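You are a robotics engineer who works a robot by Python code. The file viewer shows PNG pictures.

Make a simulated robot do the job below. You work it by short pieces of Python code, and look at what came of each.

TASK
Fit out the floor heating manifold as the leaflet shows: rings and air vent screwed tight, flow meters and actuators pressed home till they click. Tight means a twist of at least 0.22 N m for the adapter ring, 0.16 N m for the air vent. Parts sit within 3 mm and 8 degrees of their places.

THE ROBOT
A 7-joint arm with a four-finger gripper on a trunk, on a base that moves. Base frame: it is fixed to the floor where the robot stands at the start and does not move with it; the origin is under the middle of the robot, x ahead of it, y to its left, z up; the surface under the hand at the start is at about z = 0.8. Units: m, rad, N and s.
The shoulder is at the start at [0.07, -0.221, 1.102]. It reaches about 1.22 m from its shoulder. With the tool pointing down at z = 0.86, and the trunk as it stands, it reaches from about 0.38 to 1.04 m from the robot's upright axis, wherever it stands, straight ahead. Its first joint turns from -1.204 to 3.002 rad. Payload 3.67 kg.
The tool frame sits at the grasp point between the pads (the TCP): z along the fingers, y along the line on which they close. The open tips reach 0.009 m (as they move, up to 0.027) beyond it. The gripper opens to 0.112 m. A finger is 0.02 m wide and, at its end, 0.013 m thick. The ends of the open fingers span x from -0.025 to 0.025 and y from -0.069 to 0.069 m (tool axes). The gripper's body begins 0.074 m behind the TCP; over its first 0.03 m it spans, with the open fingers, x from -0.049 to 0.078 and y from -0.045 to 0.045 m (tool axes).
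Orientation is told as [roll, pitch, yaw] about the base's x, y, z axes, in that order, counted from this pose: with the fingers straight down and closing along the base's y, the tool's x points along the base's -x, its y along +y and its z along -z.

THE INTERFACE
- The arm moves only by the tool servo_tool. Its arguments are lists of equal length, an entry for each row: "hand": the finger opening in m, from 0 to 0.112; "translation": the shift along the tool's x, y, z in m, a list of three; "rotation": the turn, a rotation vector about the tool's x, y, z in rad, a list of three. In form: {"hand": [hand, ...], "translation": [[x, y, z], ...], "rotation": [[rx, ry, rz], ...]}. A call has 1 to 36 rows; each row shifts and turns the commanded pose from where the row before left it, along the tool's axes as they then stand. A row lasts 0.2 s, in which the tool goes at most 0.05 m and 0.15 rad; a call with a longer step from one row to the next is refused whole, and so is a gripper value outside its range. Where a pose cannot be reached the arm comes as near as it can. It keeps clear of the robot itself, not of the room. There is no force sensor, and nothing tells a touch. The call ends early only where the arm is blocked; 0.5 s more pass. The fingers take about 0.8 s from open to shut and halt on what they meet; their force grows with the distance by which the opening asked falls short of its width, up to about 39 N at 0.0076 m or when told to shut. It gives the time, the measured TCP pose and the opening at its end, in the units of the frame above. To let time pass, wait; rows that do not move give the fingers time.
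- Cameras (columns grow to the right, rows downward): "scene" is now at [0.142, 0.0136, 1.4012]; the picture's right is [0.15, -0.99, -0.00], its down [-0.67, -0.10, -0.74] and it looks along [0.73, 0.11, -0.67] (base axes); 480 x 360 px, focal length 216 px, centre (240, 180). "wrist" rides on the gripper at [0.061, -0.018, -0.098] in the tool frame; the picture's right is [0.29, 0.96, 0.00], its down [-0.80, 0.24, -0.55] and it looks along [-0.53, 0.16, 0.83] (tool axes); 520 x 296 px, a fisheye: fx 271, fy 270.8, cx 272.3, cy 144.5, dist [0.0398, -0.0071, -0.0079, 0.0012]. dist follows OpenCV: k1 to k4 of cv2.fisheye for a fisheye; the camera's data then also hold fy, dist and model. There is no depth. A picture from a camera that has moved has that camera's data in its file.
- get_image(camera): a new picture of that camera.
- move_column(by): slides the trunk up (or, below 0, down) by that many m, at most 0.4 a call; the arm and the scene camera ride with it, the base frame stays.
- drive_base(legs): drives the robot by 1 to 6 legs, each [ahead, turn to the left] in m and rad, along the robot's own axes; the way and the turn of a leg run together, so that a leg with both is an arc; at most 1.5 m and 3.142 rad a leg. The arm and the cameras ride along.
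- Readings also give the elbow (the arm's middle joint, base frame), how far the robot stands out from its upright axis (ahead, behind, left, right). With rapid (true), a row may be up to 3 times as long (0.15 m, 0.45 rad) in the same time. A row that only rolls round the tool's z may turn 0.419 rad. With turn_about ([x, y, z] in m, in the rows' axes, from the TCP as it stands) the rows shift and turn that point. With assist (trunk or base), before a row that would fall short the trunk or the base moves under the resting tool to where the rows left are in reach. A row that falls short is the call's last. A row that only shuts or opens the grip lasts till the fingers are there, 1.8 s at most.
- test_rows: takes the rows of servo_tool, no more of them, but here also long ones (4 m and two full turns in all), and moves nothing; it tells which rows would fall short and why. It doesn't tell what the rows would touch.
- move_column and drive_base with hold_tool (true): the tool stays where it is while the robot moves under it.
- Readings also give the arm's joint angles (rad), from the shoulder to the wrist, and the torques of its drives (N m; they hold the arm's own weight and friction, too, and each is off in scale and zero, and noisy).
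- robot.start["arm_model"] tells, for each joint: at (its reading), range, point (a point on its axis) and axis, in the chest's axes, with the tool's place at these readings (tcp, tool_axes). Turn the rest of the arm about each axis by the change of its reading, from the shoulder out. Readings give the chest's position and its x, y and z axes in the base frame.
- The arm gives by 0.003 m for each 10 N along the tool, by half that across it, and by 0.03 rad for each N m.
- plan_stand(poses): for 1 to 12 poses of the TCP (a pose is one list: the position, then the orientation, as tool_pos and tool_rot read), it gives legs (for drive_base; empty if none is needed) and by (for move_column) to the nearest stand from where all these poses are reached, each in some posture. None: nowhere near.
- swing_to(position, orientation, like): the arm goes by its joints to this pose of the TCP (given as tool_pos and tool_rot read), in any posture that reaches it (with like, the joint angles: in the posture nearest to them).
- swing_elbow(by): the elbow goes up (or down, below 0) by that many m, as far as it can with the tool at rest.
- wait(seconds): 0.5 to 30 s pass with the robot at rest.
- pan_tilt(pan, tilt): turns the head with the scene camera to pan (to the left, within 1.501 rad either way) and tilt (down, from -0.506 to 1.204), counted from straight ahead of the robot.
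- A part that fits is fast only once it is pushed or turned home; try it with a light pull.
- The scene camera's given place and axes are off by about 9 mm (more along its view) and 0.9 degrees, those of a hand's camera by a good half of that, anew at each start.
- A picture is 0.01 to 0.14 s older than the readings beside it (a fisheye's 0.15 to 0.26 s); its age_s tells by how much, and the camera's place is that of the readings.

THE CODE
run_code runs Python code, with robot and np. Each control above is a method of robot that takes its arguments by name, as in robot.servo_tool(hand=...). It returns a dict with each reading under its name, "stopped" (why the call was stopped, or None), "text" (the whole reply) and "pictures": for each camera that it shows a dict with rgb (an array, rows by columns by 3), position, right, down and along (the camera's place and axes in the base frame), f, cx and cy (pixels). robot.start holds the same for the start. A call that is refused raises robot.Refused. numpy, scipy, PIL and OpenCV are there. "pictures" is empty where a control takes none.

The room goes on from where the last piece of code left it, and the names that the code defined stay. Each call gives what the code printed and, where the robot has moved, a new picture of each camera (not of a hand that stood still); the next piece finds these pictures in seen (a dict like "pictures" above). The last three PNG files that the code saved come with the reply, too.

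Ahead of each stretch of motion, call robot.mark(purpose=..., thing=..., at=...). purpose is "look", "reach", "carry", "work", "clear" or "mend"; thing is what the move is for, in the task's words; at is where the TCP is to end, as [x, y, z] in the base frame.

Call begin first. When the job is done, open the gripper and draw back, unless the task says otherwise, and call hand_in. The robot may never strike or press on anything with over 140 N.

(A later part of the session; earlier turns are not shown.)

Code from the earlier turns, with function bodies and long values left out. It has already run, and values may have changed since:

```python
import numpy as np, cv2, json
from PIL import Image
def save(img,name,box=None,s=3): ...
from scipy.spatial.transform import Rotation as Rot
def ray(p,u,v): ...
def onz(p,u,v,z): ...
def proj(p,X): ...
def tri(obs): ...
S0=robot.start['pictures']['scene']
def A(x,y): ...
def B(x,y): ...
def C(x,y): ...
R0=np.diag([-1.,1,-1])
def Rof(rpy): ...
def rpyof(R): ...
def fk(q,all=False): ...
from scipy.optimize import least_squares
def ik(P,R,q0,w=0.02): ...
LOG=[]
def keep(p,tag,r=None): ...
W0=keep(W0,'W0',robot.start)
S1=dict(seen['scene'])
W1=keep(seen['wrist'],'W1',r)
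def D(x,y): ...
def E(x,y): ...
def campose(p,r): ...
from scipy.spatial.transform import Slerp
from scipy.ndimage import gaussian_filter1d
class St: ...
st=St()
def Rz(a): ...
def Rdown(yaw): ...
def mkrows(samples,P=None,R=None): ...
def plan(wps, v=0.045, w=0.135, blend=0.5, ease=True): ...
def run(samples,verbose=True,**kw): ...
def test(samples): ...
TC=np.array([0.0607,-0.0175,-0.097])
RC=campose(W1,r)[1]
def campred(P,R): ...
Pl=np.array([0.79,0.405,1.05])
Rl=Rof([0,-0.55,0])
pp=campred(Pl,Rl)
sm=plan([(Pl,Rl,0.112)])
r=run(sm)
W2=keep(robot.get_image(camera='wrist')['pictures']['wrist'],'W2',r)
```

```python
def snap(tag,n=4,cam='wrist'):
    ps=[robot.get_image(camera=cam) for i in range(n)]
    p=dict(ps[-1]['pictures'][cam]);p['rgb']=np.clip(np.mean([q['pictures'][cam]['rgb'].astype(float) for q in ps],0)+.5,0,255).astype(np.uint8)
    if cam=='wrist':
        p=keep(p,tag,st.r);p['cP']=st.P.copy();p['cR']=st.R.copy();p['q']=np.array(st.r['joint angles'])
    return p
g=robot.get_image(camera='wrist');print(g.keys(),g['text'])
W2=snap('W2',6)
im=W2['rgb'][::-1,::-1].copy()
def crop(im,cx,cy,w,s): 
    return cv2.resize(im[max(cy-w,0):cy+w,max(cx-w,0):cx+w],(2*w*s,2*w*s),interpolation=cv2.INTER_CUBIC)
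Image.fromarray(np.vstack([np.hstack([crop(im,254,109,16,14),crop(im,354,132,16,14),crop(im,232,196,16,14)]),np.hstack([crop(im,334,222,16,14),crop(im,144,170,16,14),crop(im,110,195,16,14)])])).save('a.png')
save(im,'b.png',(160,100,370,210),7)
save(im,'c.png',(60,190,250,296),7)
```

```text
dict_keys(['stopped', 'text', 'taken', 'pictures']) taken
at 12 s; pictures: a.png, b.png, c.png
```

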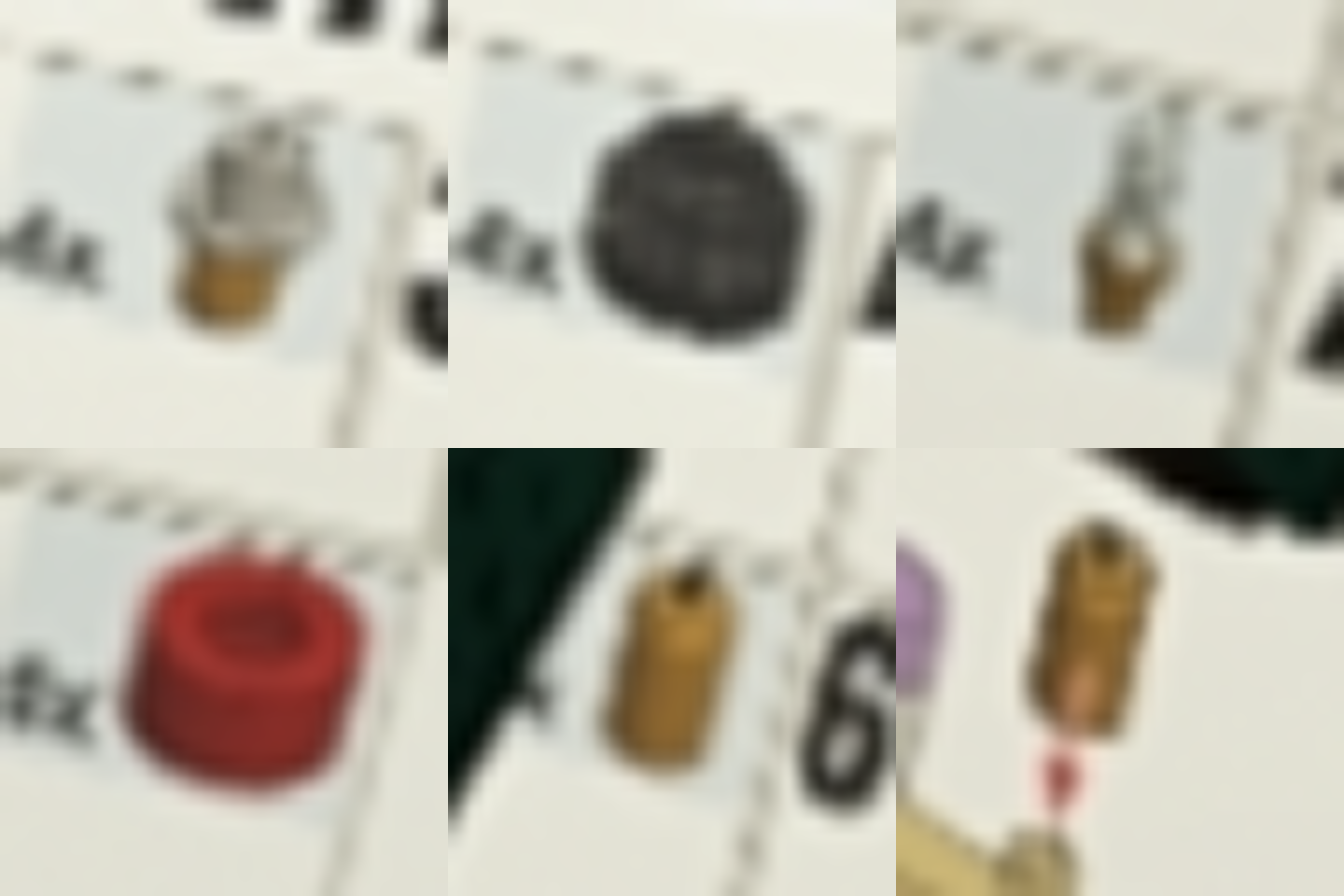

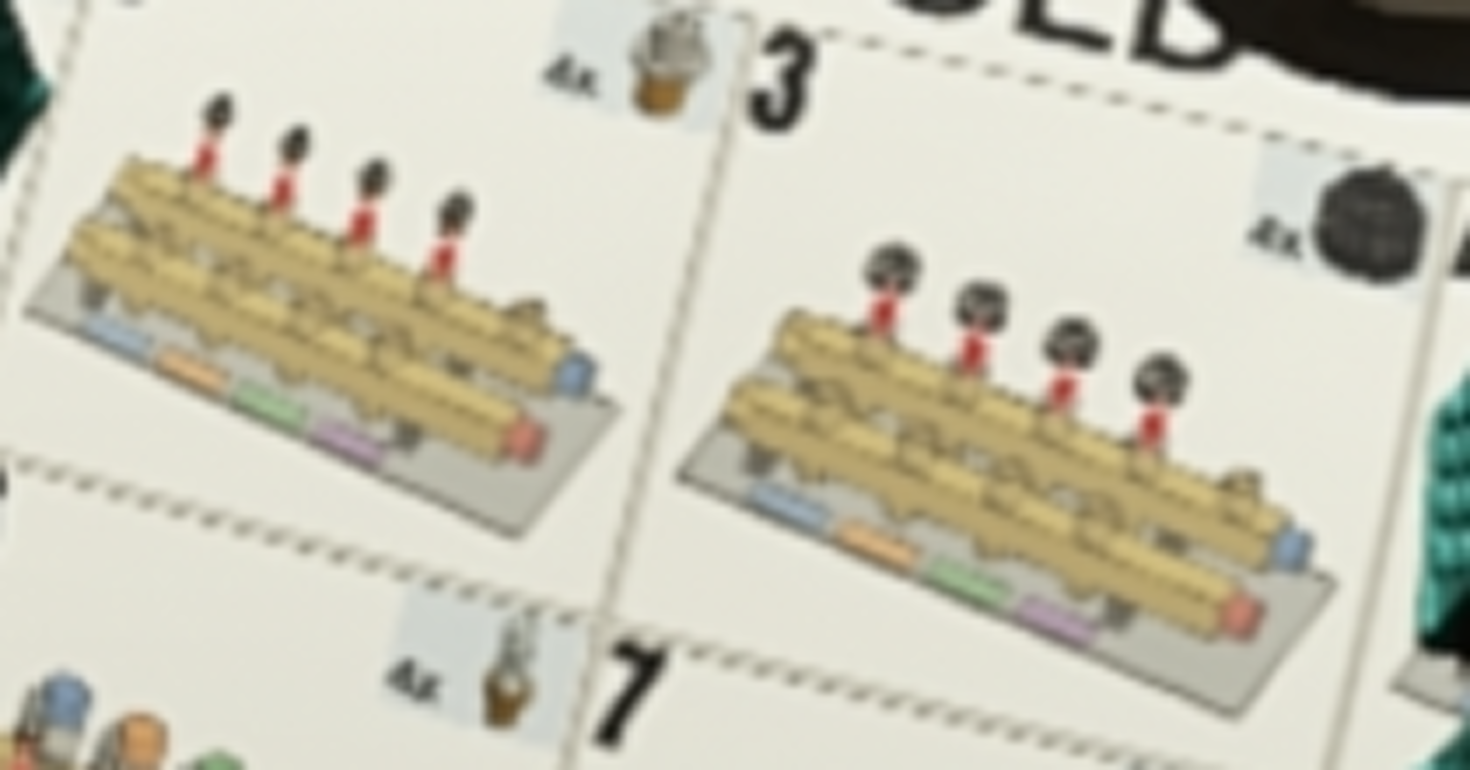

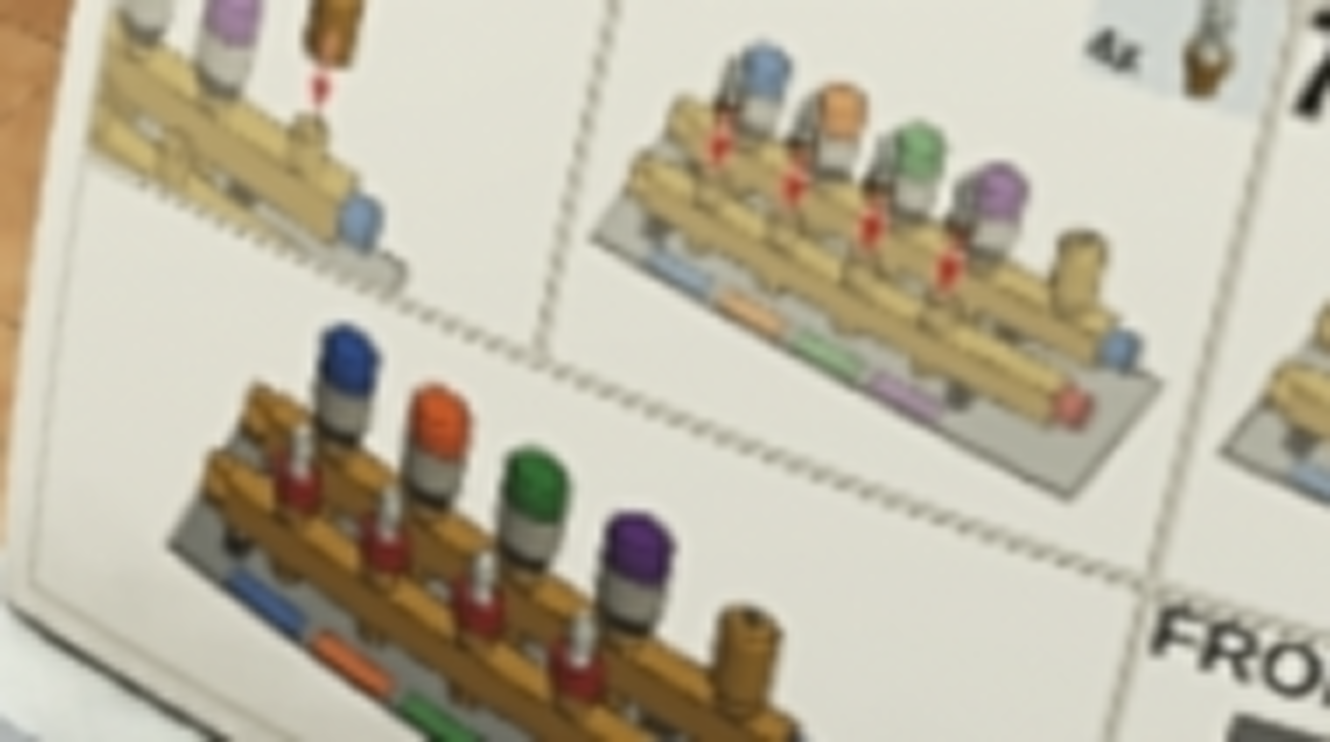

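```python
print(seen['scene']['position'],seen['scene']['along'],S1['position'],S1['along'])
S2=snap('S2',4,'scene')
for n,a in [('i1',B(455,432)),('i2',B(578,450)),('i3',B(703,464)),('i4',B(832,481)),('f1',B(452,318)),('f4',B(795,358))]:
    print(n,onz(S0,*a,0.835))
robot.mark(purpose="reach",thing="valve insert",at=[0.52,-0.115,0.96])
r=run(plan([([0.665,0.29,1.0],Rdown(0),0.112)]))
W3=snap('W3');print(campose(W3,r), W3['position']-st.P)
save(W3['rgb'],'a.png',(60,0,520,200),3.3)
```

```text
[0.153  0.3488 1.4008] [ 0.7245  0.149  -0.673 ] [0.1528 0.3487 1.4013] [ 0.7248  0.1482 -0.6728]
i1 [ 0.5006 -0.1111  0.835 ]
i2 [ 0.4994 -0.1805  0.835 ]
i3 [ 0.501  -0.2498  0.835 ]
i4 [ 0.501  -0.3193  0.835 ]
f1 [ 0.583  -0.1138  0.835 ]
f4 [ 0.584  -0.3221  0.835 ]
t 13.7 stop None cmd [0.665 0.29  1.   ] meas-cmd mm [-2.4  1.5 -0.6] rot [ 0.005 -0.007  0.005] grip 0.1123 q [2.515, 0.34, 0.623, 1.988, -0.782, -0.92, 0.976]
(array([ 0.0607, -0.0169, -0.0976]), array([[ 0.2861, -0.7971, -0.5317],
       [ 0.9581,  0.2395,  0.1566],
       [ 0.0025, -0.5543,  0.8323]])) [-0.0637 -0.0162  0.0965]
at 14 s; pictures: scene, wrist, a.png
```

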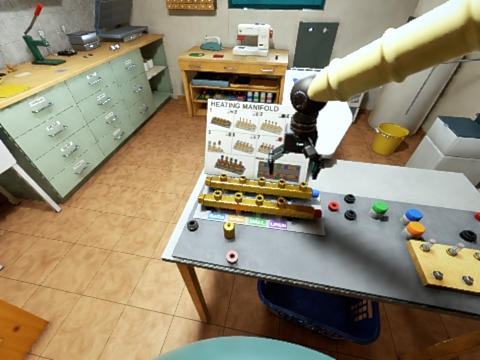

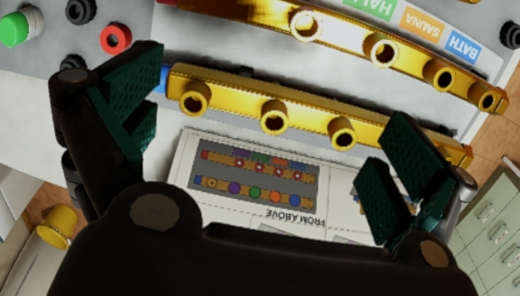

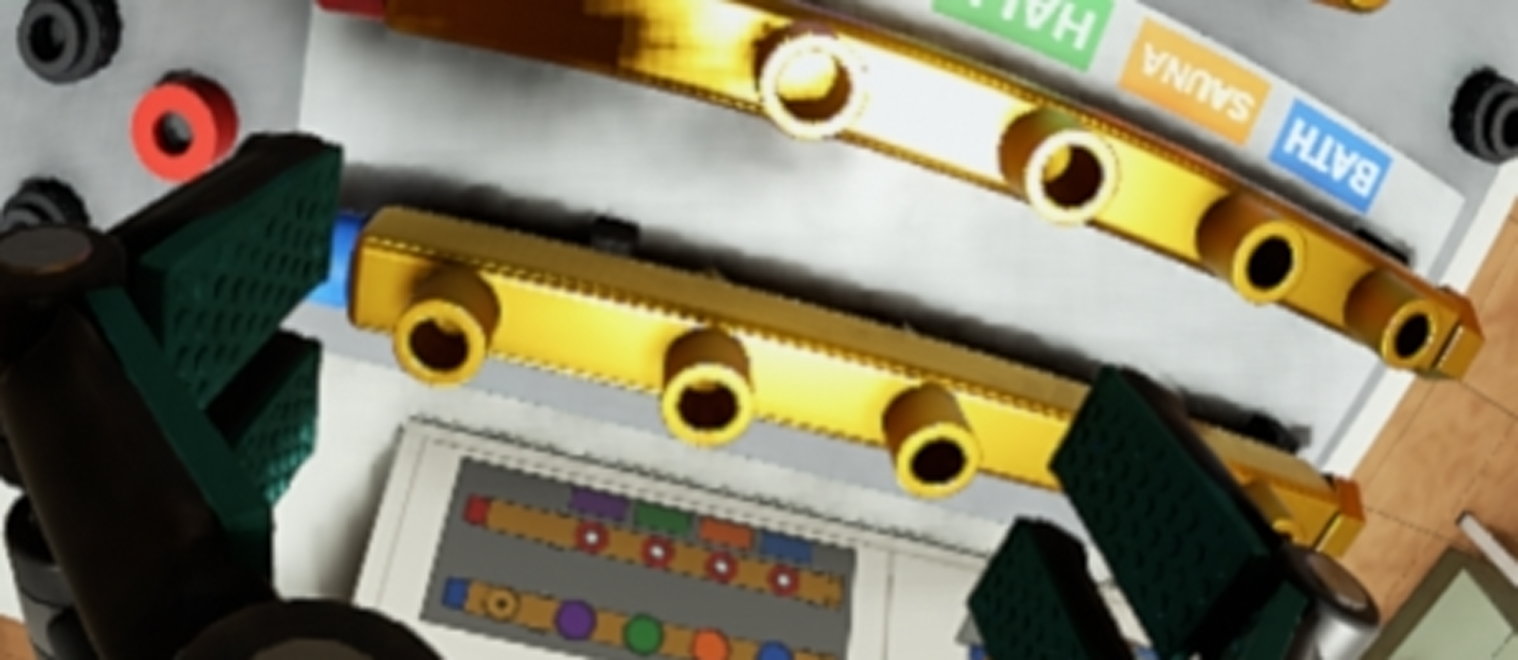

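```python
sm=plan([([0.56,0.02,0.99],Rdown(0),0.09),([0.505,-0.125,0.955],Rdown(0),0.07)]);test(sm)
r=run(sm)
W4=snap('W4');print(campose(W4,r), W4['position']-st.P)
save(W4['rgb'],'a.png',(60,0,460,230),3.8)
S3=snap('S3',4,'scene');save(S3['rgb'],'b.png',(340,130,480,300),6)
```

```text
11 every row is in reach
t 17.4 stop None cmd [ 0.505 -0.125  0.955] meas-cmd mm [-0.8  3.8  0. ] rot [0.002 0.    0.001] grip 0.0694 q [2.896, 1.709, 0.506, 2.295, -1.497, -1.85, 0.735]
(array([ 0.0626, -0.0196, -0.0974]), array([[ 0.2865, -0.7965, -0.5325],
       [ 0.9581,  0.2377,  0.16  ],
       [-0.0009, -0.5559,  0.8312]])) [-0.0634 -0.0161  0.0974]
at 17 s; pictures: scene, wrist, a.png, b.png
```

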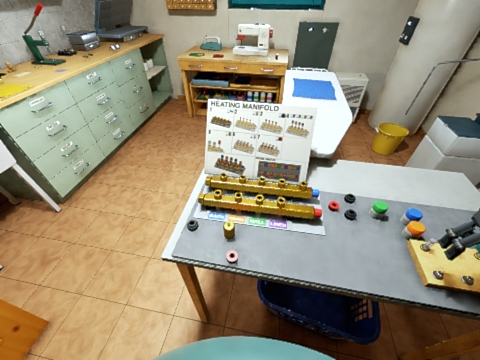

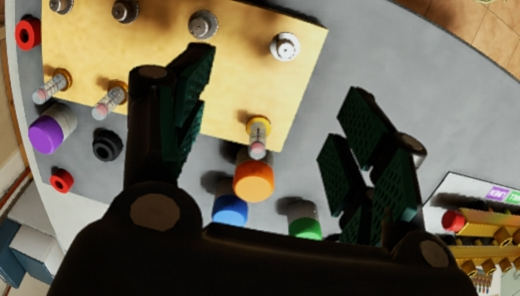

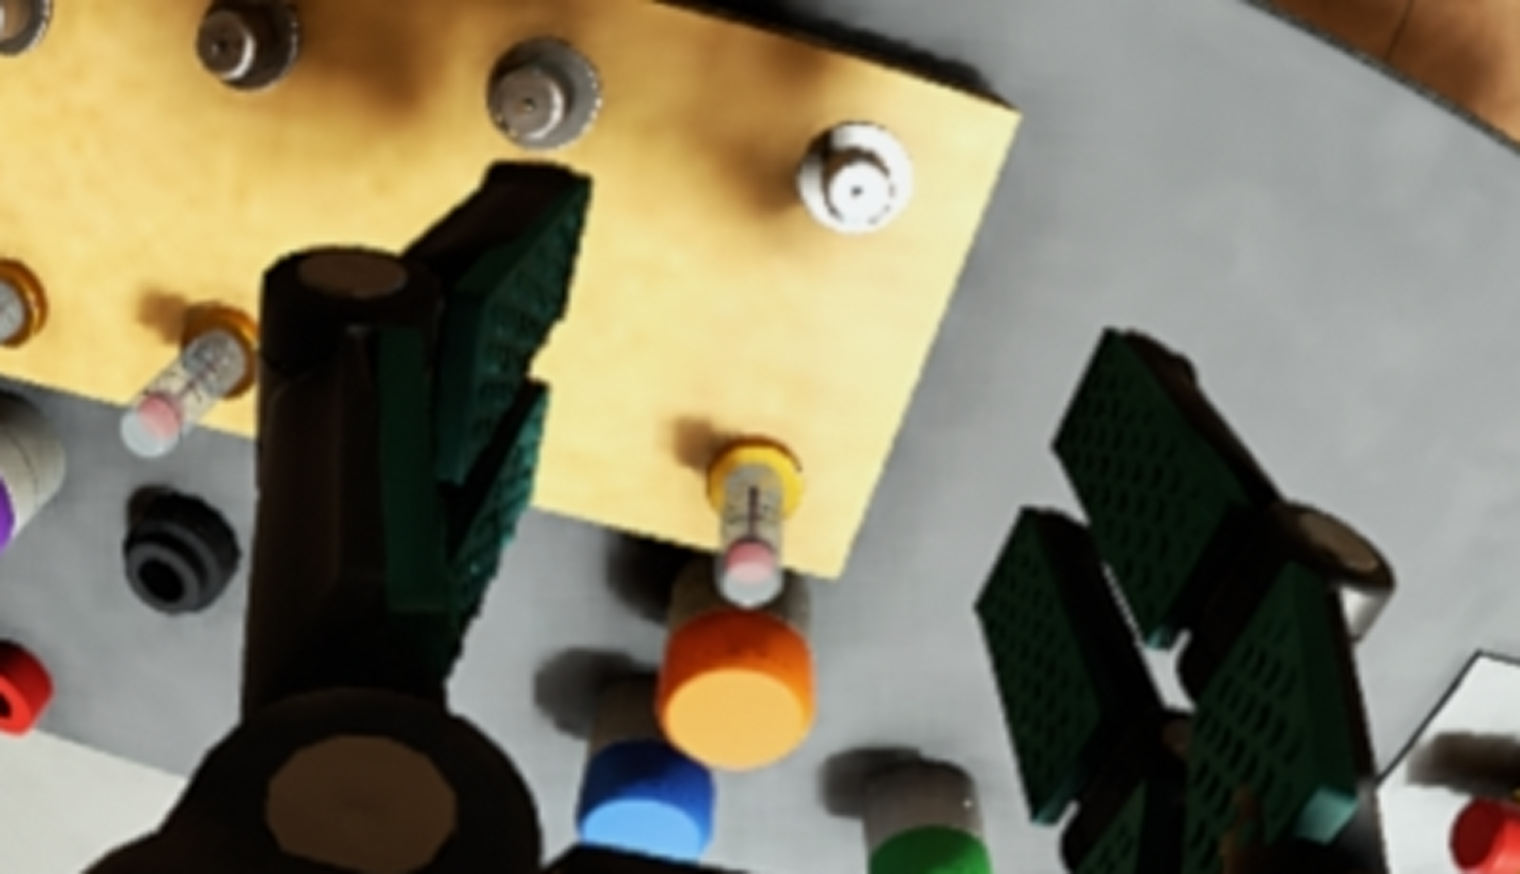

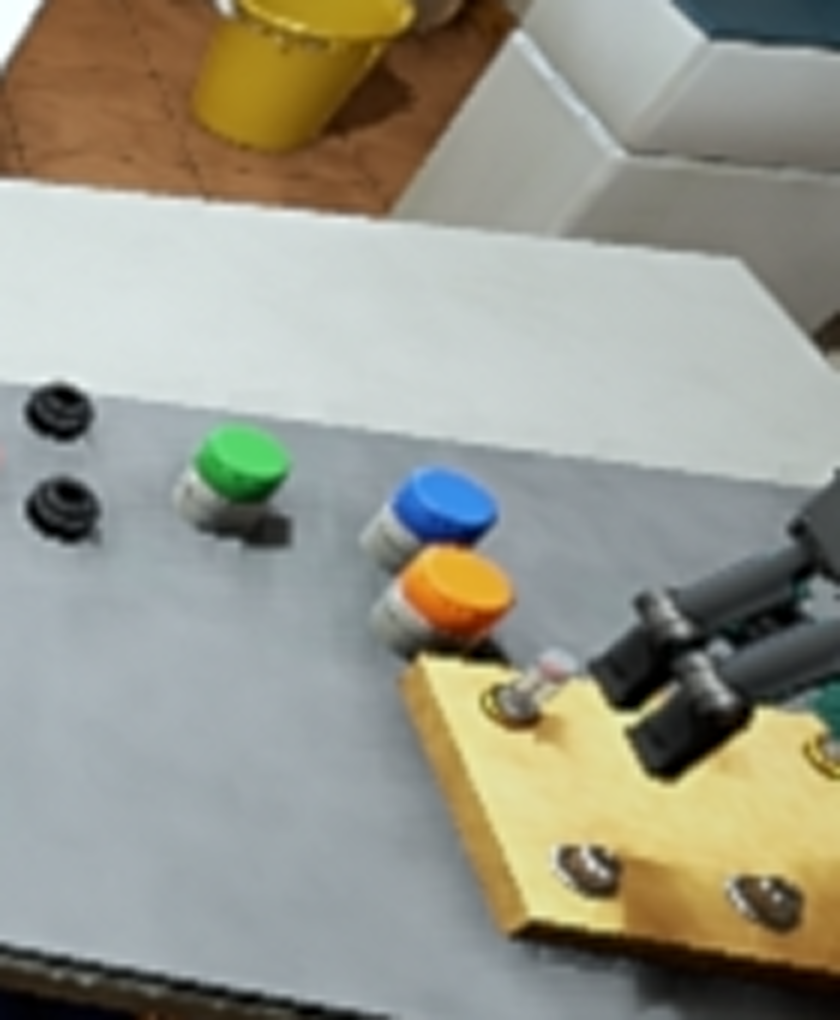

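```python
print(st.r['elbow'],st.r['chest position'])
from scipy.ndimage import map_coordinates
def rect(p,c,half=0.02,n=240):
    # top view on the plane z=c[2]; picture up = +x, picture left = +y
    g=(np.arange(n)+.5)/n*2*half-half
    U,V=np.meshgrid(g,g)
    X=np.stack([c[0]-V.ravel(),c[1]-U.ravel(),np.full(n*n,c[2])],1)
    uv=proj(p,X).astype(np.float32).reshape(n,n,2)
    return cv2.remap(p['rgb'],uv[...,0],uv[...,1],cv2.INTER_CUBIC)
def circ(c,r,n=72):
    a=np.arange(n)*2*np.pi/n
    return np.stack([c[0]+r*np.cos(a),c[1]+r*np.sin(a),np.full(n,c[2])],1)
def F(x,y): return (60+(x+.5)/3.3-.5,(y+.5)/3.3-.5)
def G(x,y): return (60+(x+.5)/3.8-.5,(y+.5)/3.8-.5)
obs={'b1':[(W0,*C(1249,441)),(W1,*E(1026,503))],
'b2':[(W0,*C(1199,427)),(W1,*E(822,440))],
'b3':[(W1,*E(599,374)),(W3,*F(936,459))],
'b4':[(W1,*E(372,311)),(W3,*F(706,404))],
'b5':[(W3,*F(439,342))],
'f1':[(W1,*E(1153,252)),(W3,*F(1412,335))],
'f2':[(W0,*C(1269,326)),(W1,*E(929,164)),(W3,*F(1269,263))],
'f3':[(W0,*C(1214,297)),(W1,*E(690,78)),(W3,*F(1072,175))],
'f4':[(W0,*C(1143,264)),(W3,*F(811,88))]}
tiles=[]
for k,o in obs.items():
    if len(o)>1: print(k,*tri(o))
    for p,u,v in o:
        c=onz(p,u,v,0.88);t=rect(p,c,0.018,216).copy();cv2.putText(t,k+p['tag'],(2,16),0,0.6,(255,0,255),2)
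        cv2.circle(t,(108,108),int(0.0115*6000),(0,255,255),1);cv2.circle(t,(108,108),int(0.0075*6000),(0,255,255),1);tiles.append(t)
def sheet(tiles,name,cols=6):
    tiles=list(tiles)
    while len(tiles)%cols: tiles.append(np.zeros_like(tiles[0]))
    Image.fromarray(np.vstack([np.hstack(tiles[i:i+cols]) for i in range(0,len(tiles),cols)])).save(name)
sheet(tiles,'a.png',7)
```

```text
[0.1365, -0.4069, 1.0399] [0.0117, 0.3284, 1.0994]
b1 [0.712  0.5178 0.8762] [[-0.5, 1.3], [0.7, -2.0]]
b2 [0.714  0.4476 0.8771] [[-0.4, 1.2], [0.6, -1.8]]
b3 [0.7127 0.3772 0.8869] [[0.3, -0.8], [-0.4, 1.0]]
b4 [0.7129 0.3086 0.8904] [[0.3, -0.6], [-0.4, 0.8]]
f1 [0.6218 0.5116 0.8875] [[0.3, -0.9], [-0.4, 0.9]]
f2 [0.624  0.4451 0.8811] [[0.8, 1.1], [1.5, -0.8], [-3.3, -0.9]]
f3 [0.6247 0.3768 0.8807] [[0.6, 0.9], [1.4, -0.4], [-2.8, -0.9]]
f4 [0.6268 0.3092 0.8776] [[-0.3, 0.4], [0.3, -0.8]]
at 17 s; pictures: a.png
```

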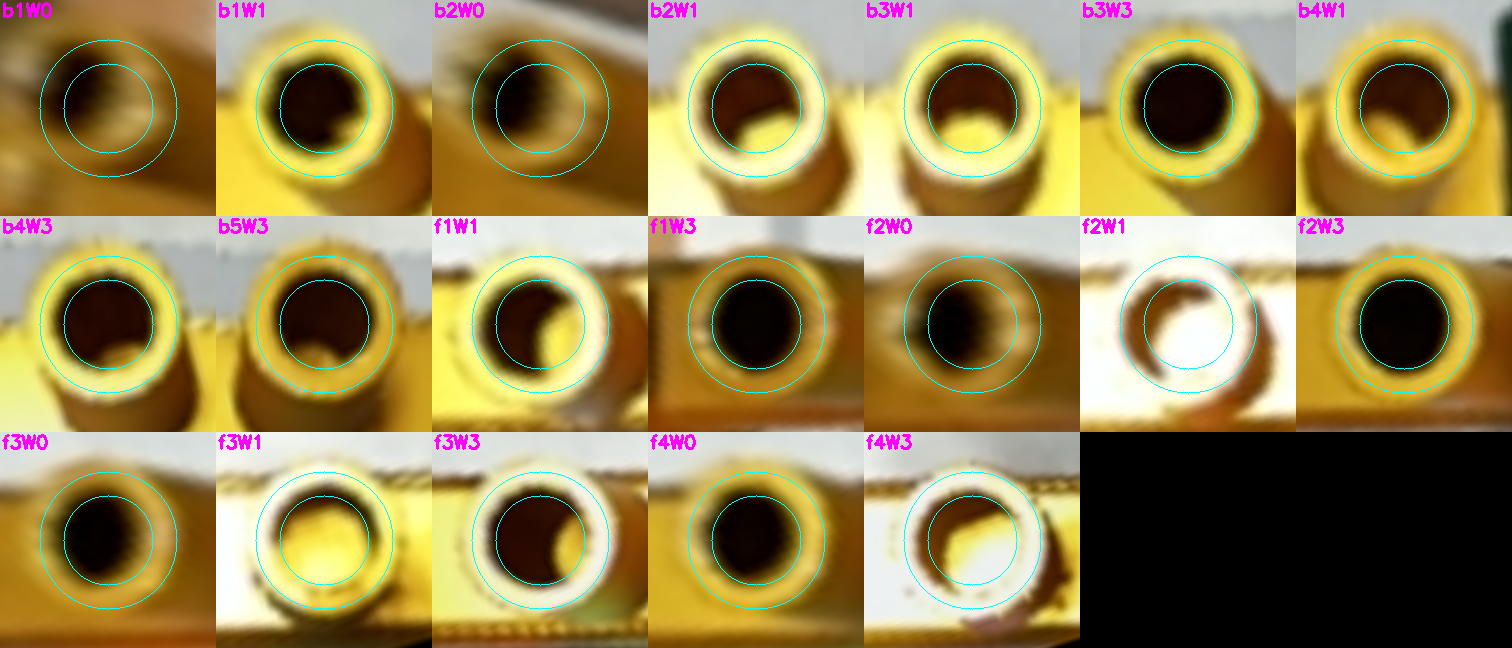

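```python
def polar(p,c,rs,n=72):
    a=np.arange(n)*2*np.pi/n
    X=np.stack([c[0]+np.outer(np.cos(a),rs),c[1]+np.outer(np.sin(a),rs),np.full((n,len(rs)),c[2])],-1)
    uv=proj(p,X.reshape(-1,3)).astype(np.float32).reshape(n,len(rs),2)
    im=cv2.remap(p['rgb'].astype(np.float32),uv[...,0],uv[...,1],cv2.INTER_CUBIC)
    ok=(uv[...,0]>1)&(uv[...,0]<518)&(uv[...,1]>1)&(uv[...,1]<294)
    return a,im,ok.all(1)
def fitcirc(p,c,bands,it=4,fixr=False,sector=None,thr=0.25):
    # bands: list of (radius, halfwidth, sign) sign +1: brighter outward, -1 darker, 0 any colour edge
    c=np.array(c,float);R_=[b[0] for b in bands]
    for k in range(it):
        pts=[]
        for j,(r0,hw,sg) in enumerate(bands):
            hw_=hw*(1 if k<2 else 0.6)
            rs=np.arange(R_[j]-hw_-0.0006,R_[j]+hw_+0.0006,0.0001)
            a,im,ok=polar(p,c,rs)
            g=gaussian_filter1d(im,2,axis=1,order=1)
            g=np.linalg.norm(g,axis=2) if sg==0 else sg*g.sum(2)/np.sqrt(3)
            g=g[:,5:-5];rr=rs[5:-5];i=g.argmax(1);m=g.max(1)
            good=ok&(i>0)&(i<len(rr)-1)&(m>thr*np.percentile(m,85))
            if sector is not None and sector[j] is not None:
                d=(np.degrees(a)-sector[j][0]+180)%360-180;good&=abs(d)<=sector[j][1]
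            for t in np.where(good)[0]: pts.append((c[0]+rr[i[t]]*np.cos(a[t]),c[1]+rr[i[t]]*np.sin(a[t]),j,np.sqrt(min(m[t]/np.percentile(m,85),1))))
        pts=np.array(pts);J=pts[:,2].astype(int)
        def f(x): return np.r_[(np.hypot(pts[:,0]-x[0],pts[:,1]-x[1])-x[2:][J])*pts[:,3],(x[2:]-[b[0] for b in bands])*(30 if fixr else 0.3)]*1000
        s=least_squares(f,np.r_[c[:2],R_],loss='cauchy',f_scale=0.25,x_scale=0.001)
        c[:2]=s.x[:2];R_=list(s.x[2:])
    return c,np.array(R_),pts
def tile(p,c,radii=(),pts=None,half=0.018,n=216,label=''):
    t=rect(p,c,half,n).copy();k=n/2/half
    for r_ in radii: cv2.circle(t,(int((n/2-.5)*16),int((n/2-.5)*16)),int(r_*k*16),(0,255,255),1,cv2.LINE_AA,4)
    if pts is not None:
        for q in pts: cv2.circle(t,(int(n/2-(q[1]-c[1])*k),int(n/2-(q[0]-c[0])*k)),1,(255,0,0),-1)
    cv2.putText(t,label,(2,16),0,0.55,(255,0,255),2);return t
OBS=[];tiles=[]
for k,o in obs.items():
    for p,u,v in o:
        if p['tag']=='W0' and k[0]=='b': continue
        c,R_,pts=fitcirc(p,onz(p,u,v,0.885),[(0.0085,0.002,1),(0.013,0.0017,0)])
        tiles.append(tile(p,c,R_,pts,label=k+p['tag']));print(k,p['tag'],c,R_)
        OBS.append((k,p,proj(p,c)[0],1.0 if p['tag']!='W0' else 0.6))
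sheet(tiles,'a.png',6)
```

```text
b1 W1 [0.7115 0.5157 0.885 ] [0.008  0.0122]
b2 W1 [0.7132 0.4466 0.885 ] [0.0083 0.0123]
b3 W1 [0.7151 0.377  0.885 ] [0.0084 0.0127]
b3 W3 [0.7132 0.3789 0.885 ] [0.0081 0.0125]
b4 W1 [0.717  0.3074 0.885 ] [0.0084 0.0125]
b4 W3 [0.7152 0.3101 0.885 ] [0.0082 0.0125]
b5 W3 [0.7174 0.2358 0.885 ] [0.0083 0.0125]
f1 W1 [0.6223 0.5141 0.885 ] [0.0084 0.0123]
f1 W3 [0.6212 0.5142 0.885 ] [0.0079 0.0127]
f2 W0 [0.6225 0.4382 0.885 ] [0.0071 0.0124]
f2 W1 [0.6237 0.4452 0.885 ] [0.0085 0.0125]
f2 W3 [0.623  0.4461 0.885 ] [0.0081 0.0124]
f3 W0 [0.624  0.3708 0.885 ] [0.0075 0.0124]
f3 W1 [0.6251 0.3754 0.885 ] [0.0088 0.0122]
f3 W3 [0.6245 0.3775 0.885 ] [0.0083 0.0122]
f4 W0 [0.6259 0.3027 0.885 ] [0.0078 0.0122]
f4 W3 [0.6261 0.3083 0.885 ] [0.0087 0.0124]
at 17 s; pictures: a.png
```

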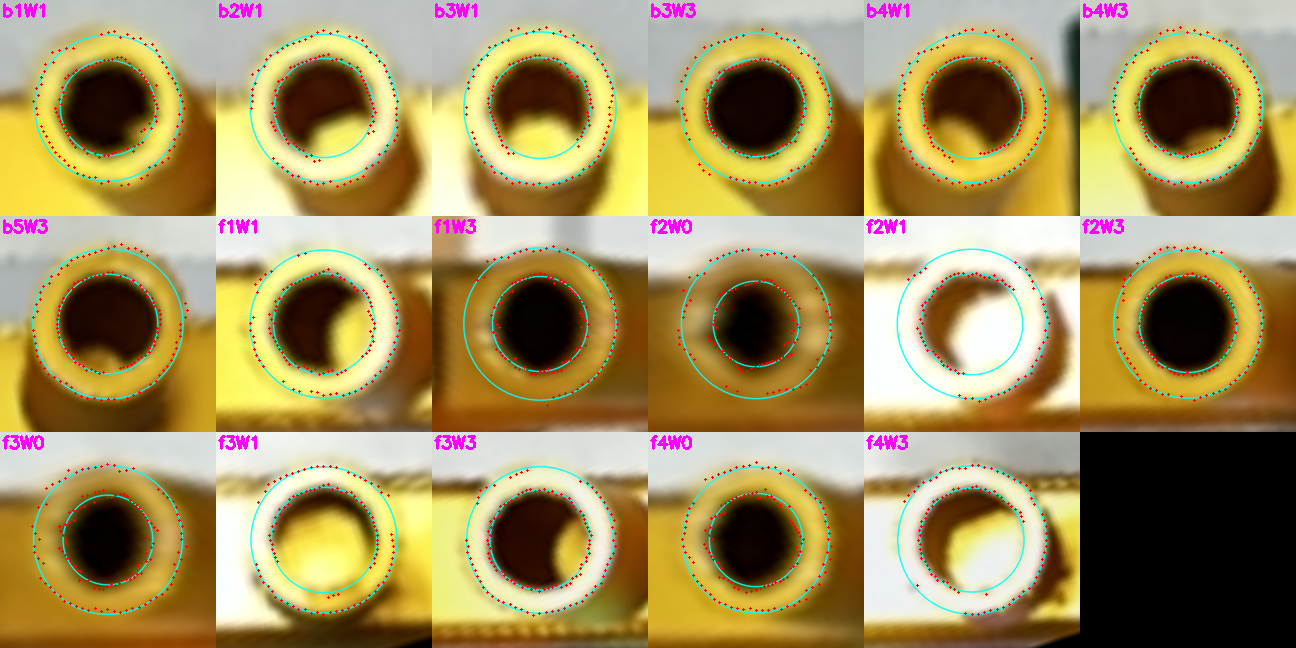

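```python
def gam(im,g=0.55): return (255*(im/255.)**g).astype(np.uint8)
def zoom(im,box,s,g=1.0,grid=10,marks=None):
    t=cv2.resize(gam(im[box[1]:box[3],box[0]:box[2]],g),None,fx=s,fy=s,interpolation=cv2.INTER_CUBIC)
    if grid:
        for u in range(-(-box[0]//grid)*grid,box[2],grid):
            x=int((u-box[0]+.5)*s);cv2.line(t,(x,0),(x,8),(255,0,255),1);cv2.putText(t,str(u),(x-12,22),0,0.4,(255,0,255),1)
            for v in range(-(-box[1]//grid)*grid,box[3],grid):
                cv2.circle(t,(x,int((v-box[1]+.5)*s)),1,(255,0,255),-1)
        for v in range(-(-box[1]//grid)*grid,box[3],grid):
            y=int((v-box[1]+.5)*s);cv2.line(t,(0,y),(8,y),(255,0,255),1);cv2.putText(t,str(v),(10,y+4),0,0.4,(255,0,255),1)
    if marks is not None:
        for u,v in marks:
            if np.isfinite(u) and abs(u)<2000 and abs(v)<2000: cv2.circle(t,(int((u-box[0]+.5)*s),int((v-box[1]+.5)*s)),2,(0,255,255),-1)
    return t
def put(t,name): Image.fromarray(t).save(name)
def tips(w,z): return np.array([[x,sy*w/2,z] for sy in(-1,1) for x in (0.025,0.005,-0.005,-0.025)])
TC=np.array([0.061,-0.018,-0.098]);RC=Rot.from_matrix([campose(p,dict(tool_pos=p['tool_pos'],tool_rot=p['tool_rot']))[1] for p in (W0,W1,W2,W3,W4)]).mean().as_matrix();print(RC)
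pt=campred(np.zeros(3),np.eye(3))
m=proj(pt,tips(0.1123,0.009));print(m)
put(np.hstack([zoom(W1['rgb'],(120,30,190,160),8,0.55,marks=m),zoom(W0['rgb'],(340,100,420,230),8,0.55,marks=m)]),'a.png')
m=proj(pt,tips(0.0694,0.022));print(m)
put(np.hstack([zoom(W4['rgb'],(170,30,240,160),8,0.55,marks=m),zoom(W4['rgb'],(300,70,380,200),8,0.55,marks=m)]),'b.png')
```

```text
[[ 0.2874 -0.7971 -0.5311]
 [ 0.9578  0.2394  0.1591]
 [ 0.0003 -0.5544  0.8322]]
[[159.1337  48.5384]
 [154.4383  91.1716]
 [152.8975 110.4165]
 [151.0258 144.6864]
 [399.9476 117.442 ]
 [380.8996 150.5488]
 [371.8261 165.5687]
 [354.851  192.5225]]
[[213.995   51.8445]
 [205.8858  90.8928]
 [202.5074 108.7175]
 [196.9201 140.8358]
 [354.513   92.9188]
 [338.6135 126.6367]
 [331.124  142.0631]
 [317.2306 169.9695]]
at 17 s; pictures: a.png, b.png
```

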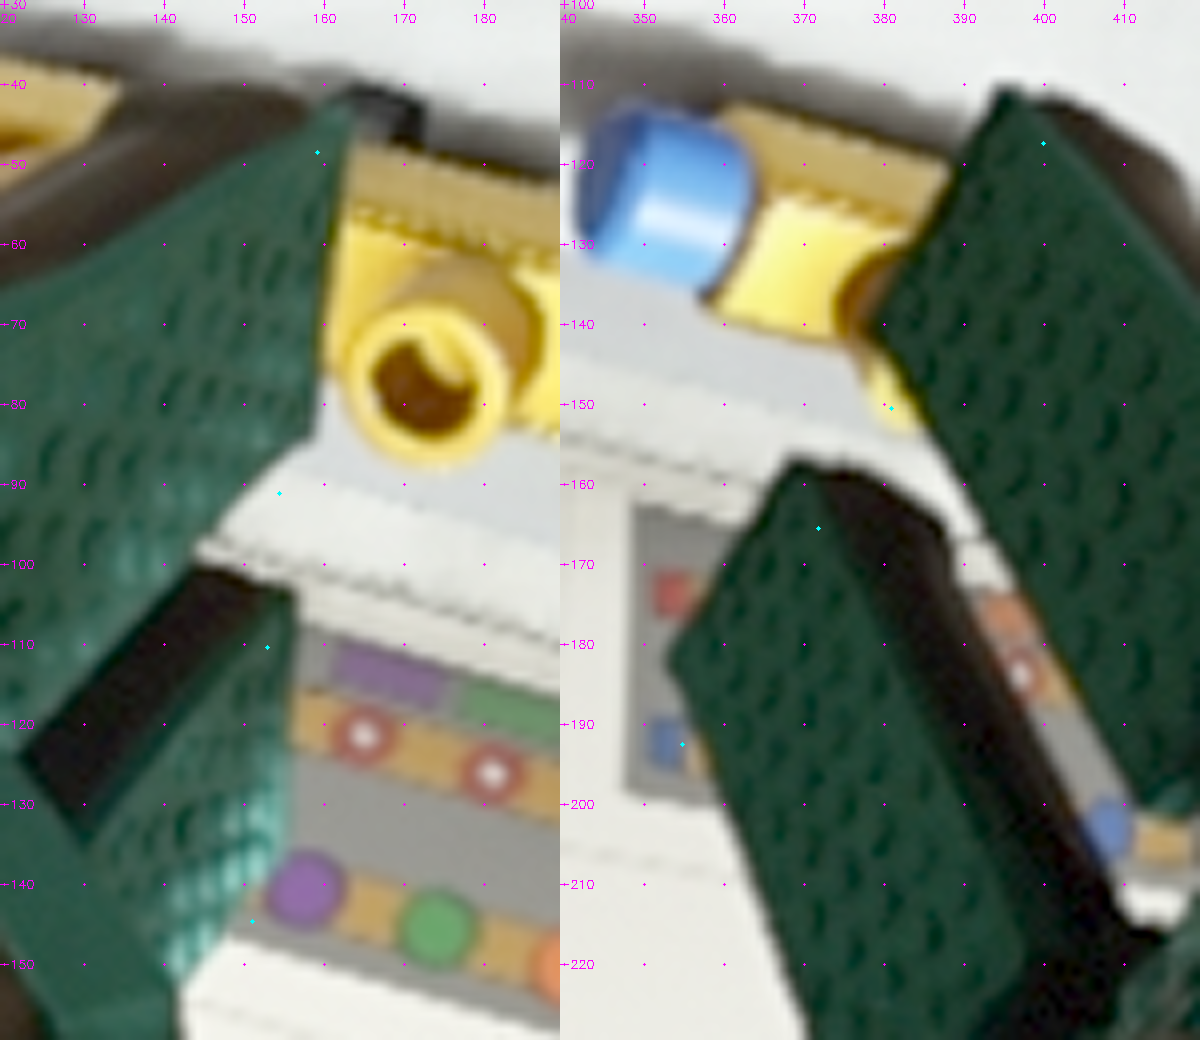

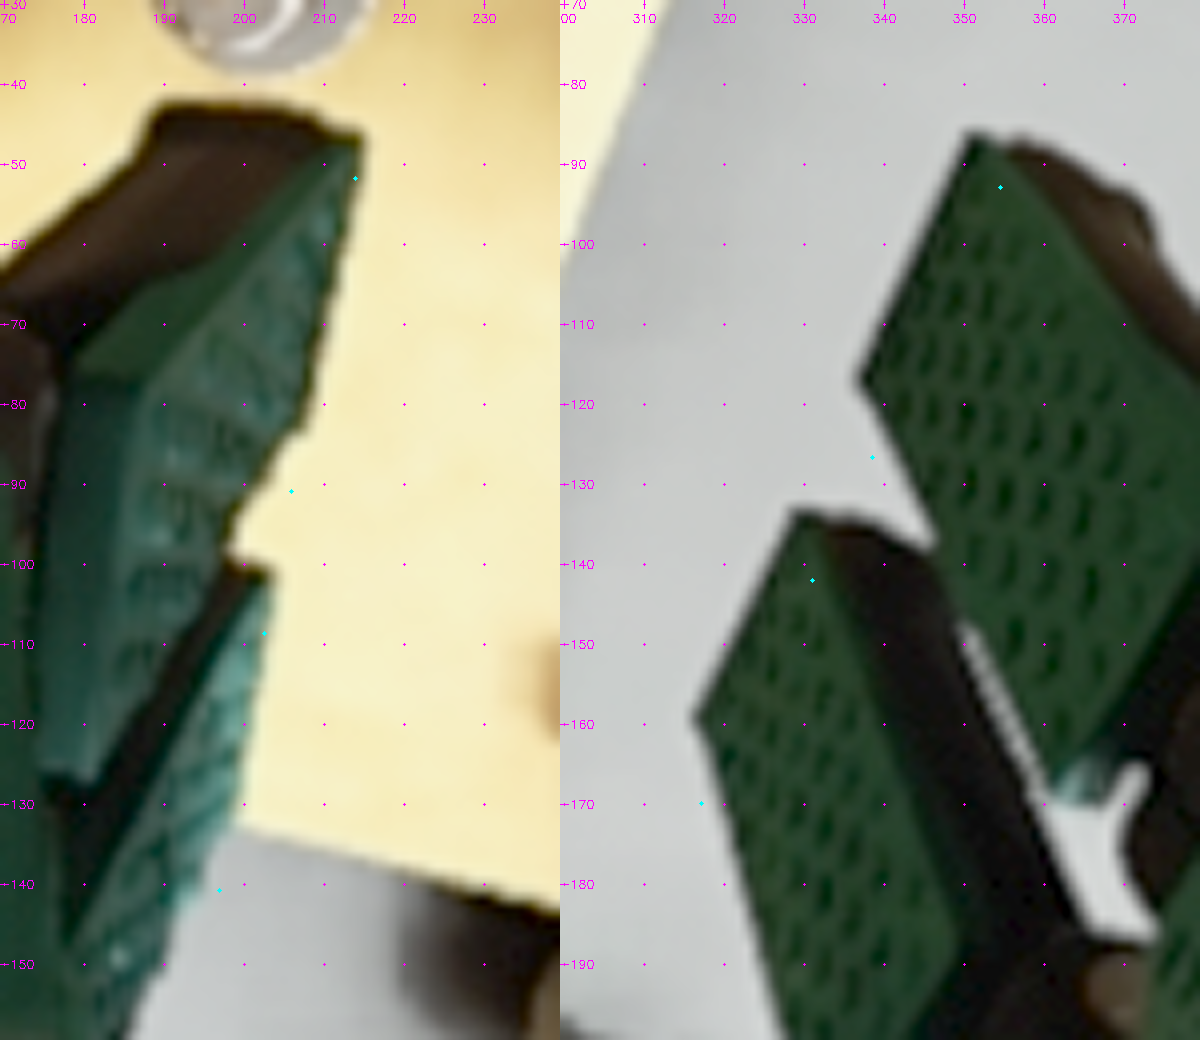

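```python
FING=[(0.1123,0.009,[(163.7,43.5),(158.8,84),(156.8,104),None,(394.3,110.5),(378.2,140),(368.2,156.5),(353,182)]),
      (0.0694,0.022,[(214.8,46.5),(207.8,82.8),(203.5,101),None,(350.3,86),(336.7,117),(328.4,133.2),(316,159)])]
def gmask(p):
    im=p['rgb'].astype(int);dark=((im.max(2)<75)|((im[...,1]>im[...,0]+15)&(im.sum(2)<300))).astype(np.uint8)
    n,l=cv2.connectedComponents(dark);m=(l==l[285,260]).astype(np.uint8)
    m=cv2.morphologyEx(m,cv2.MORPH_CLOSE,np.ones((15,15),np.uint8))
    return cv2.dilate(m,np.ones((5,5),np.uint8))==0
def planeimg(p,O,U,V,nu,nv,res):
    a,b=np.meshgrid(np.arange(nu)*res,np.arange(nv)*res);X=O+a[...,None]*U+b[...,None]*V
    uv=proj(p,X.reshape(-1,3)).astype(np.float32).reshape(nv,nu,2)
    im=cv2.remap(p['rgb'],uv[...,0],uv[...,1],cv2.INTER_CUBIC)
    mk=cv2.remap(gmask(p).astype(np.uint8),uv[...,0],uv[...,1],cv2.INTER_NEAREST)
    return im,mk
def matchplane(ps,O,U,V,nu,nv,res,name,hw=14,sr=16,nmax=60):
    O,U,V=map(np.array,(O,U,V));I=[planeimg(p,O,U,V,nu,nv,res) for p in ps]
    Gy=[cv2.GaussianBlur(i[0].astype(np.float32),(0,0),1.2) for i in I]
    Mk=[cv2.erode(i[1],np.ones((2*hw+7,2*hw+7),np.uint8),borderValue=0) for i in I]
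    out=[]
    for a in range(len(ps)-1):
        cs=cv2.goodFeaturesToTrack(Gy[a].mean(2),nmax,0.03,hw,mask=Mk[a]&np.max(Mk[a+1:],0),blockSize=11)
        if cs is None: continue
        for n,(x,y) in enumerate(cs[:,0].astype(int)):
            T=Gy[a][y-hw:y+hw+1,x-hw:x+hw+1];o=[]
            for b in range(a+1,len(ps)):
                if not Mk[b][y,x] or min(x,y,nu-1-x,nv-1-y)<hw+sr: continue
                m=cv2.matchTemplate(Gy[b][y-hw-sr:y+hw+sr+1,x-hw-sr:x+hw+sr+1],T,cv2.TM_CCOEFF_NORMED)
                j,i=np.unravel_index(m.argmax(),m.shape)
                if m[j,i]<0.9 or min(i,j)==0 or max(i,j)==2*sr: continue
                w=m[j-1:j+2,i-1:i+2];g=np.array([w[1,2]-w[1,0],w[2,1]-w[0,1]])/2;hxy=(w[2,2]+w[0,0]-w[0,2]-w[2,0])/4
                Hs=np.array([[w[1,2]+w[1,0]-2*w[1,1],hxy],[hxy,w[2,1]+w[0,1]-2*w[1,1]]]);ev=np.linalg.eigvalsh(-Hs)
                if ev[0]<0.2*ev[1]: continue
                d=-np.linalg.solve(Hs,g)
                o.append((f'{name}{a}_{n}',ps[b],proj(ps[b],O+(x+i-sr+d[0])*res*U+(y+j-sr+d[1])*res*V)[0],0.6))
            if o: out+=o+[(f'{name}{a}_{n}',ps[a],proj(ps[a],O+x*res*U+y*res*V)[0],0.6)]
    return out,[i[0]*np.maximum(i[1][...,None],0) for i in I]
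vd=np.array([-0.47,-0.015,-0.883]);ud=np.array([0.03,-1,0])
o1,I1=matchplane([W1,W3,W2],[0.94,0.65,1.065],ud/np.linalg.norm(ud),vd/np.linalg.norm(vd),440,310,0.001,'leaf')
o2,I2=matchplane([W0,W1,W3],[0.64,0.62,0.808],[0,-1,0],[-1,0,0],500,110,0.001,'lab')
print(len(o1),len(o2));put(np.hstack(I1),'a.png');put(np.vstack(I2),'b.png')
```

```text
64 16
at 17 s; pictures: a.png, b.png
```

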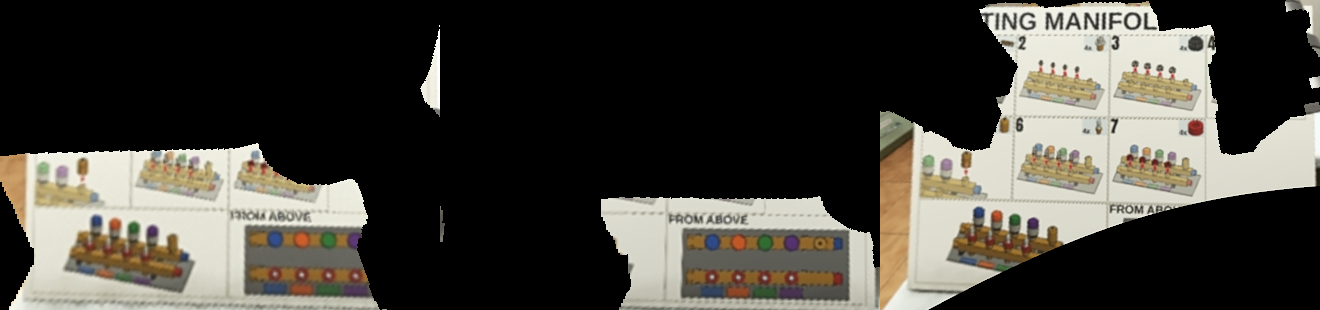

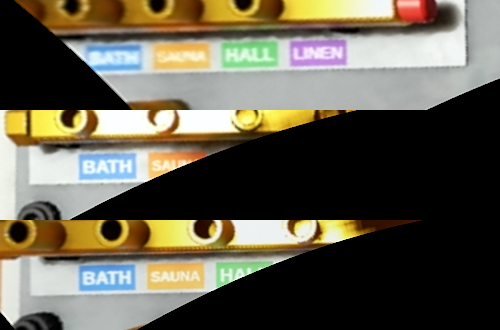

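```python
tiles=[];O3=[]
for k,p,uv,z,b in [('red1',W0,C(774,226),0.825,[(0.0072,0.002,0),(0.0155,0.002,0)]),('red1',W3,F(176,131),0.825,[(0.0072,0.002,0),(0.0155,0.002,0)]),('red1',W1,(76,19.5),0.825,[(0.0072,0.002,0),(0.0155,0.002,0)]),
   ('green',W0,C(524,171),0.86,[(0.019,0.002,0)]),('green',W3,(11,29),0.86,[(0.019,0.002,0)]),('orange',W4,G(737,719),0.86,[(0.019,0.002,0)])]:
    c,R_,pts=fitcirc(p,onz(p,*uv,z),b);tiles.append(tile(p,c,R_,pts,half=0.028,n=240,label=k+p['tag']));print(k,p['tag'],c,R_)
    if k=='red1': O3.append((k,p,proj(p,c)[0],0.7))
O3+=[('pc',W0,np.array(C(912,45)),0.6),('pc',W4,np.array(G(1480,651)),0.6)]
sheet(tiles,'a.png',6)
def camR(p): return np.stack([p['right'],p['down'],p['along']],1)
def corr(p,x,dv=None):
    # x: mount error in tool axes (shift, rotation vector); dv: per-view error in base axes
    Rc=camR(p);Rt=Rc@RC.T;pos=p['position']+Rt@x[:3];Rn=Rt@Rot.from_rotvec(x[3:6]).as_matrix()@RC
    if dv is not None: pos=pos+dv[:3];Rn=Rot.from_rotvec(dv[3:]).as_matrix()@Rn
    return dict(p,position=pos,right=Rn[:,0],down=Rn[:,1],along=Rn[:,2])
SOCK={'b1':(0,0),'b2':(0,1),'b3':(0,2),'b4':(0,3),'b5':(0,None),'f1':(1,0),'f2':(1,1),'f3':(1,2),'f4':(1,3)}
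def sock(m,k):
    i,j=SOCK[k];l=np.array([-i*m[5],-(j*m[4] if j is not None else m[6]),0]);return np.array([m[0],m[1],m[2]])+Rz(m[3])@l
def ba(obs,sp=0.0004,sr=0.0006,verbose=True):
    views=[];[views.append(p['tag']) for k,p,uv,w in obs if p['tag'] not in views]
    names=sorted({k for k,p,uv,w in obs if k not in SOCK});names=[n for n in names if sum(o[0]==n for o in obs)>1]
    obs=[o for o in obs if o[0] in SOCK or o[0] in names]
    X0=np.array([tri([(p,*uv) for k,p,uv,w in obs if k==n])[0] for n in names]).reshape(-1,3)
    nf=len(FING);nv=len(views)
    x0=np.r_[np.zeros(6),[0.712,0.516,0.883,0.022,0.07,0.09,0.285],[0.005,0.025,0],[f[1] for f in FING],np.zeros(6*nv),X0.ravel()]
    byv={v:[o for o in obs if o[1]['tag']==v] for v in views};ix={n:i for i,n in enumerate(names)}
    def f(x):
        e=x[:6];m=x[6:13];fg=x[13:16];fz=x[16:16+nf];dv=x[16+nf:16+nf+6*nv].reshape(nv,6);X=x[16+nf+6*nv:].reshape(-1,3);res=[]
        for i,v in enumerate(views):
            oo=byv[v];pc=corr(oo[0][1],e,dv[i])
            Pn=np.array([sock(m,o[0]) if o[0] in SOCK else X[ix[o[0]]] for o in oo])
            res.append(((proj(pc,Pn)-np.array([o[2] for o in oo]))*np.array([o[3] for o in oo])[:,None]/0.25).ravel())
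        pc=corr(pt,e)
        for (w,z0,uv),z in zip(FING,fz):
            T=np.array([[xx,sy*(w/2+fg[2]),z] for sy in(-1,1) for xx in (fg[1],fg[0],-fg[0],-fg[1])]);pr=proj(pc,T)
            res+=[(pr[i]-uv[i])/0.7 for i in range(8) if uv[i] is not None]
        res+=[e[:3]/0.004,e[3:]/0.006,[(m[4]-0.07)/0.0005,(m[5]-0.09)/0.001,(fg[0]-0.005)/0.0007,(fg[1]-0.025)/0.0005,fg[2]/0.0005,(fz[0]-0.009)/0.0007],(dv[:,:3]/sp).ravel(),(dv[:,3:]/sr).ravel()]
        return np.concatenate(res)
    s=least_squares(f,x0,loss='soft_l1',f_scale=1.5,x_scale=0.001,max_nfev=25)
    x=s.x;sd=np.sqrt(np.diag(np.linalg.pinv(s.jac.T@s.jac)))
    dv=x[16+nf:16+nf+6*nv].reshape(nv,6)
    if verbose:
        print('mount',x[:6],sd[:6]);print('manifold',x[6:13],sd[6:13]);print('fing',x[13:16+nf]);print(views);print(dv*1000);print('rms',np.sqrt(np.mean(s.fun**2)),np.median(abs(s.fun)))
    return x[:6],x[6:13],dict(zip(names,x[16+nf+6*nv:].reshape(-1,3))),dict(zip(views,dv))
ME,MM,PTS,DV=ba(OBS+o1+o2+O3)
print({k:v for k,v in PTS.items() if not k.startswith('leaf')})
```

```text
red1 W0 [0.6954 0.1154 0.825 ] [0.0074 0.0168]
red1 W3 [0.6965 0.1199 0.825 ] [0.0078 0.0168]
red1 W1 [0.695 0.121 0.825] [0.0039 0.012 ]
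green W0 [ 0.6924 -0.0223  0.86  ] [0.0184]
green W3 [ 0.6903 -0.0126  0.86  ] [0.0204]
orange W4 [ 0.6205 -0.1066  0.86  ] [0.0178]
mount [ 0.001  -0.0017 -0.0084 -0.014  -0.0067 -0.0001] [0.0005 0.0003 0.0011 0.0019 0.0034 0.0014]
manifold [0.7127 0.5202 0.8942 0.0208 0.0697 0.0897 0.2836] [0.0012 0.0008 0.0014 0.0016 0.0002 0.0004 0.001 ]
fing [0.0055 0.025  0.0011 0.0086 0.0231]
['W1', 'W3', 'W0', 'W2', 'W4']
[[-0.2297  0.8562  0.0593  0.2252  0.3948  0.8547]
 [ 0.6342 -0.4097  0.2821  0.0055 -0.9408 -0.6939]
 [-0.068   0.0831  0.0213  0.0641  0.045  -0.1175]
 [-0.2625 -0.1897 -0.3724 -0.1921  0.249   0.0052]
 [ 0.0877 -0.0547 -0.0191 -0.0434 -0.0425 -0.076 ]]
rms 0.6328543432333522 0.16397118965895505
{'lab0_1': array([0.5801, 0.4913, 0.8182]), 'lab0_12': array([0.5848, 0.4682, 0.8162]), 'lab0_5': array([0.5746, 0.4778, 0.8176]), 'lab1_10': array([0.5951, 0.4785, 0.8173]), 'lab1_6': array([0.5877, 0.51  , 0.8168]), 'lab1_7': array([0.5866, 0.5313, 0.8165]), 'lab1_8': array([0.5713, 0.5955, 0.814 ]), 'lab1_9': array([0.5765, 0.5423, 0.8168]), 'pc': array([0.5764, 0.1602, 0.8131]), 'red1': array([0.6988, 0.1205, 0.829 ])}
at 17 s; pictures: a.png
```

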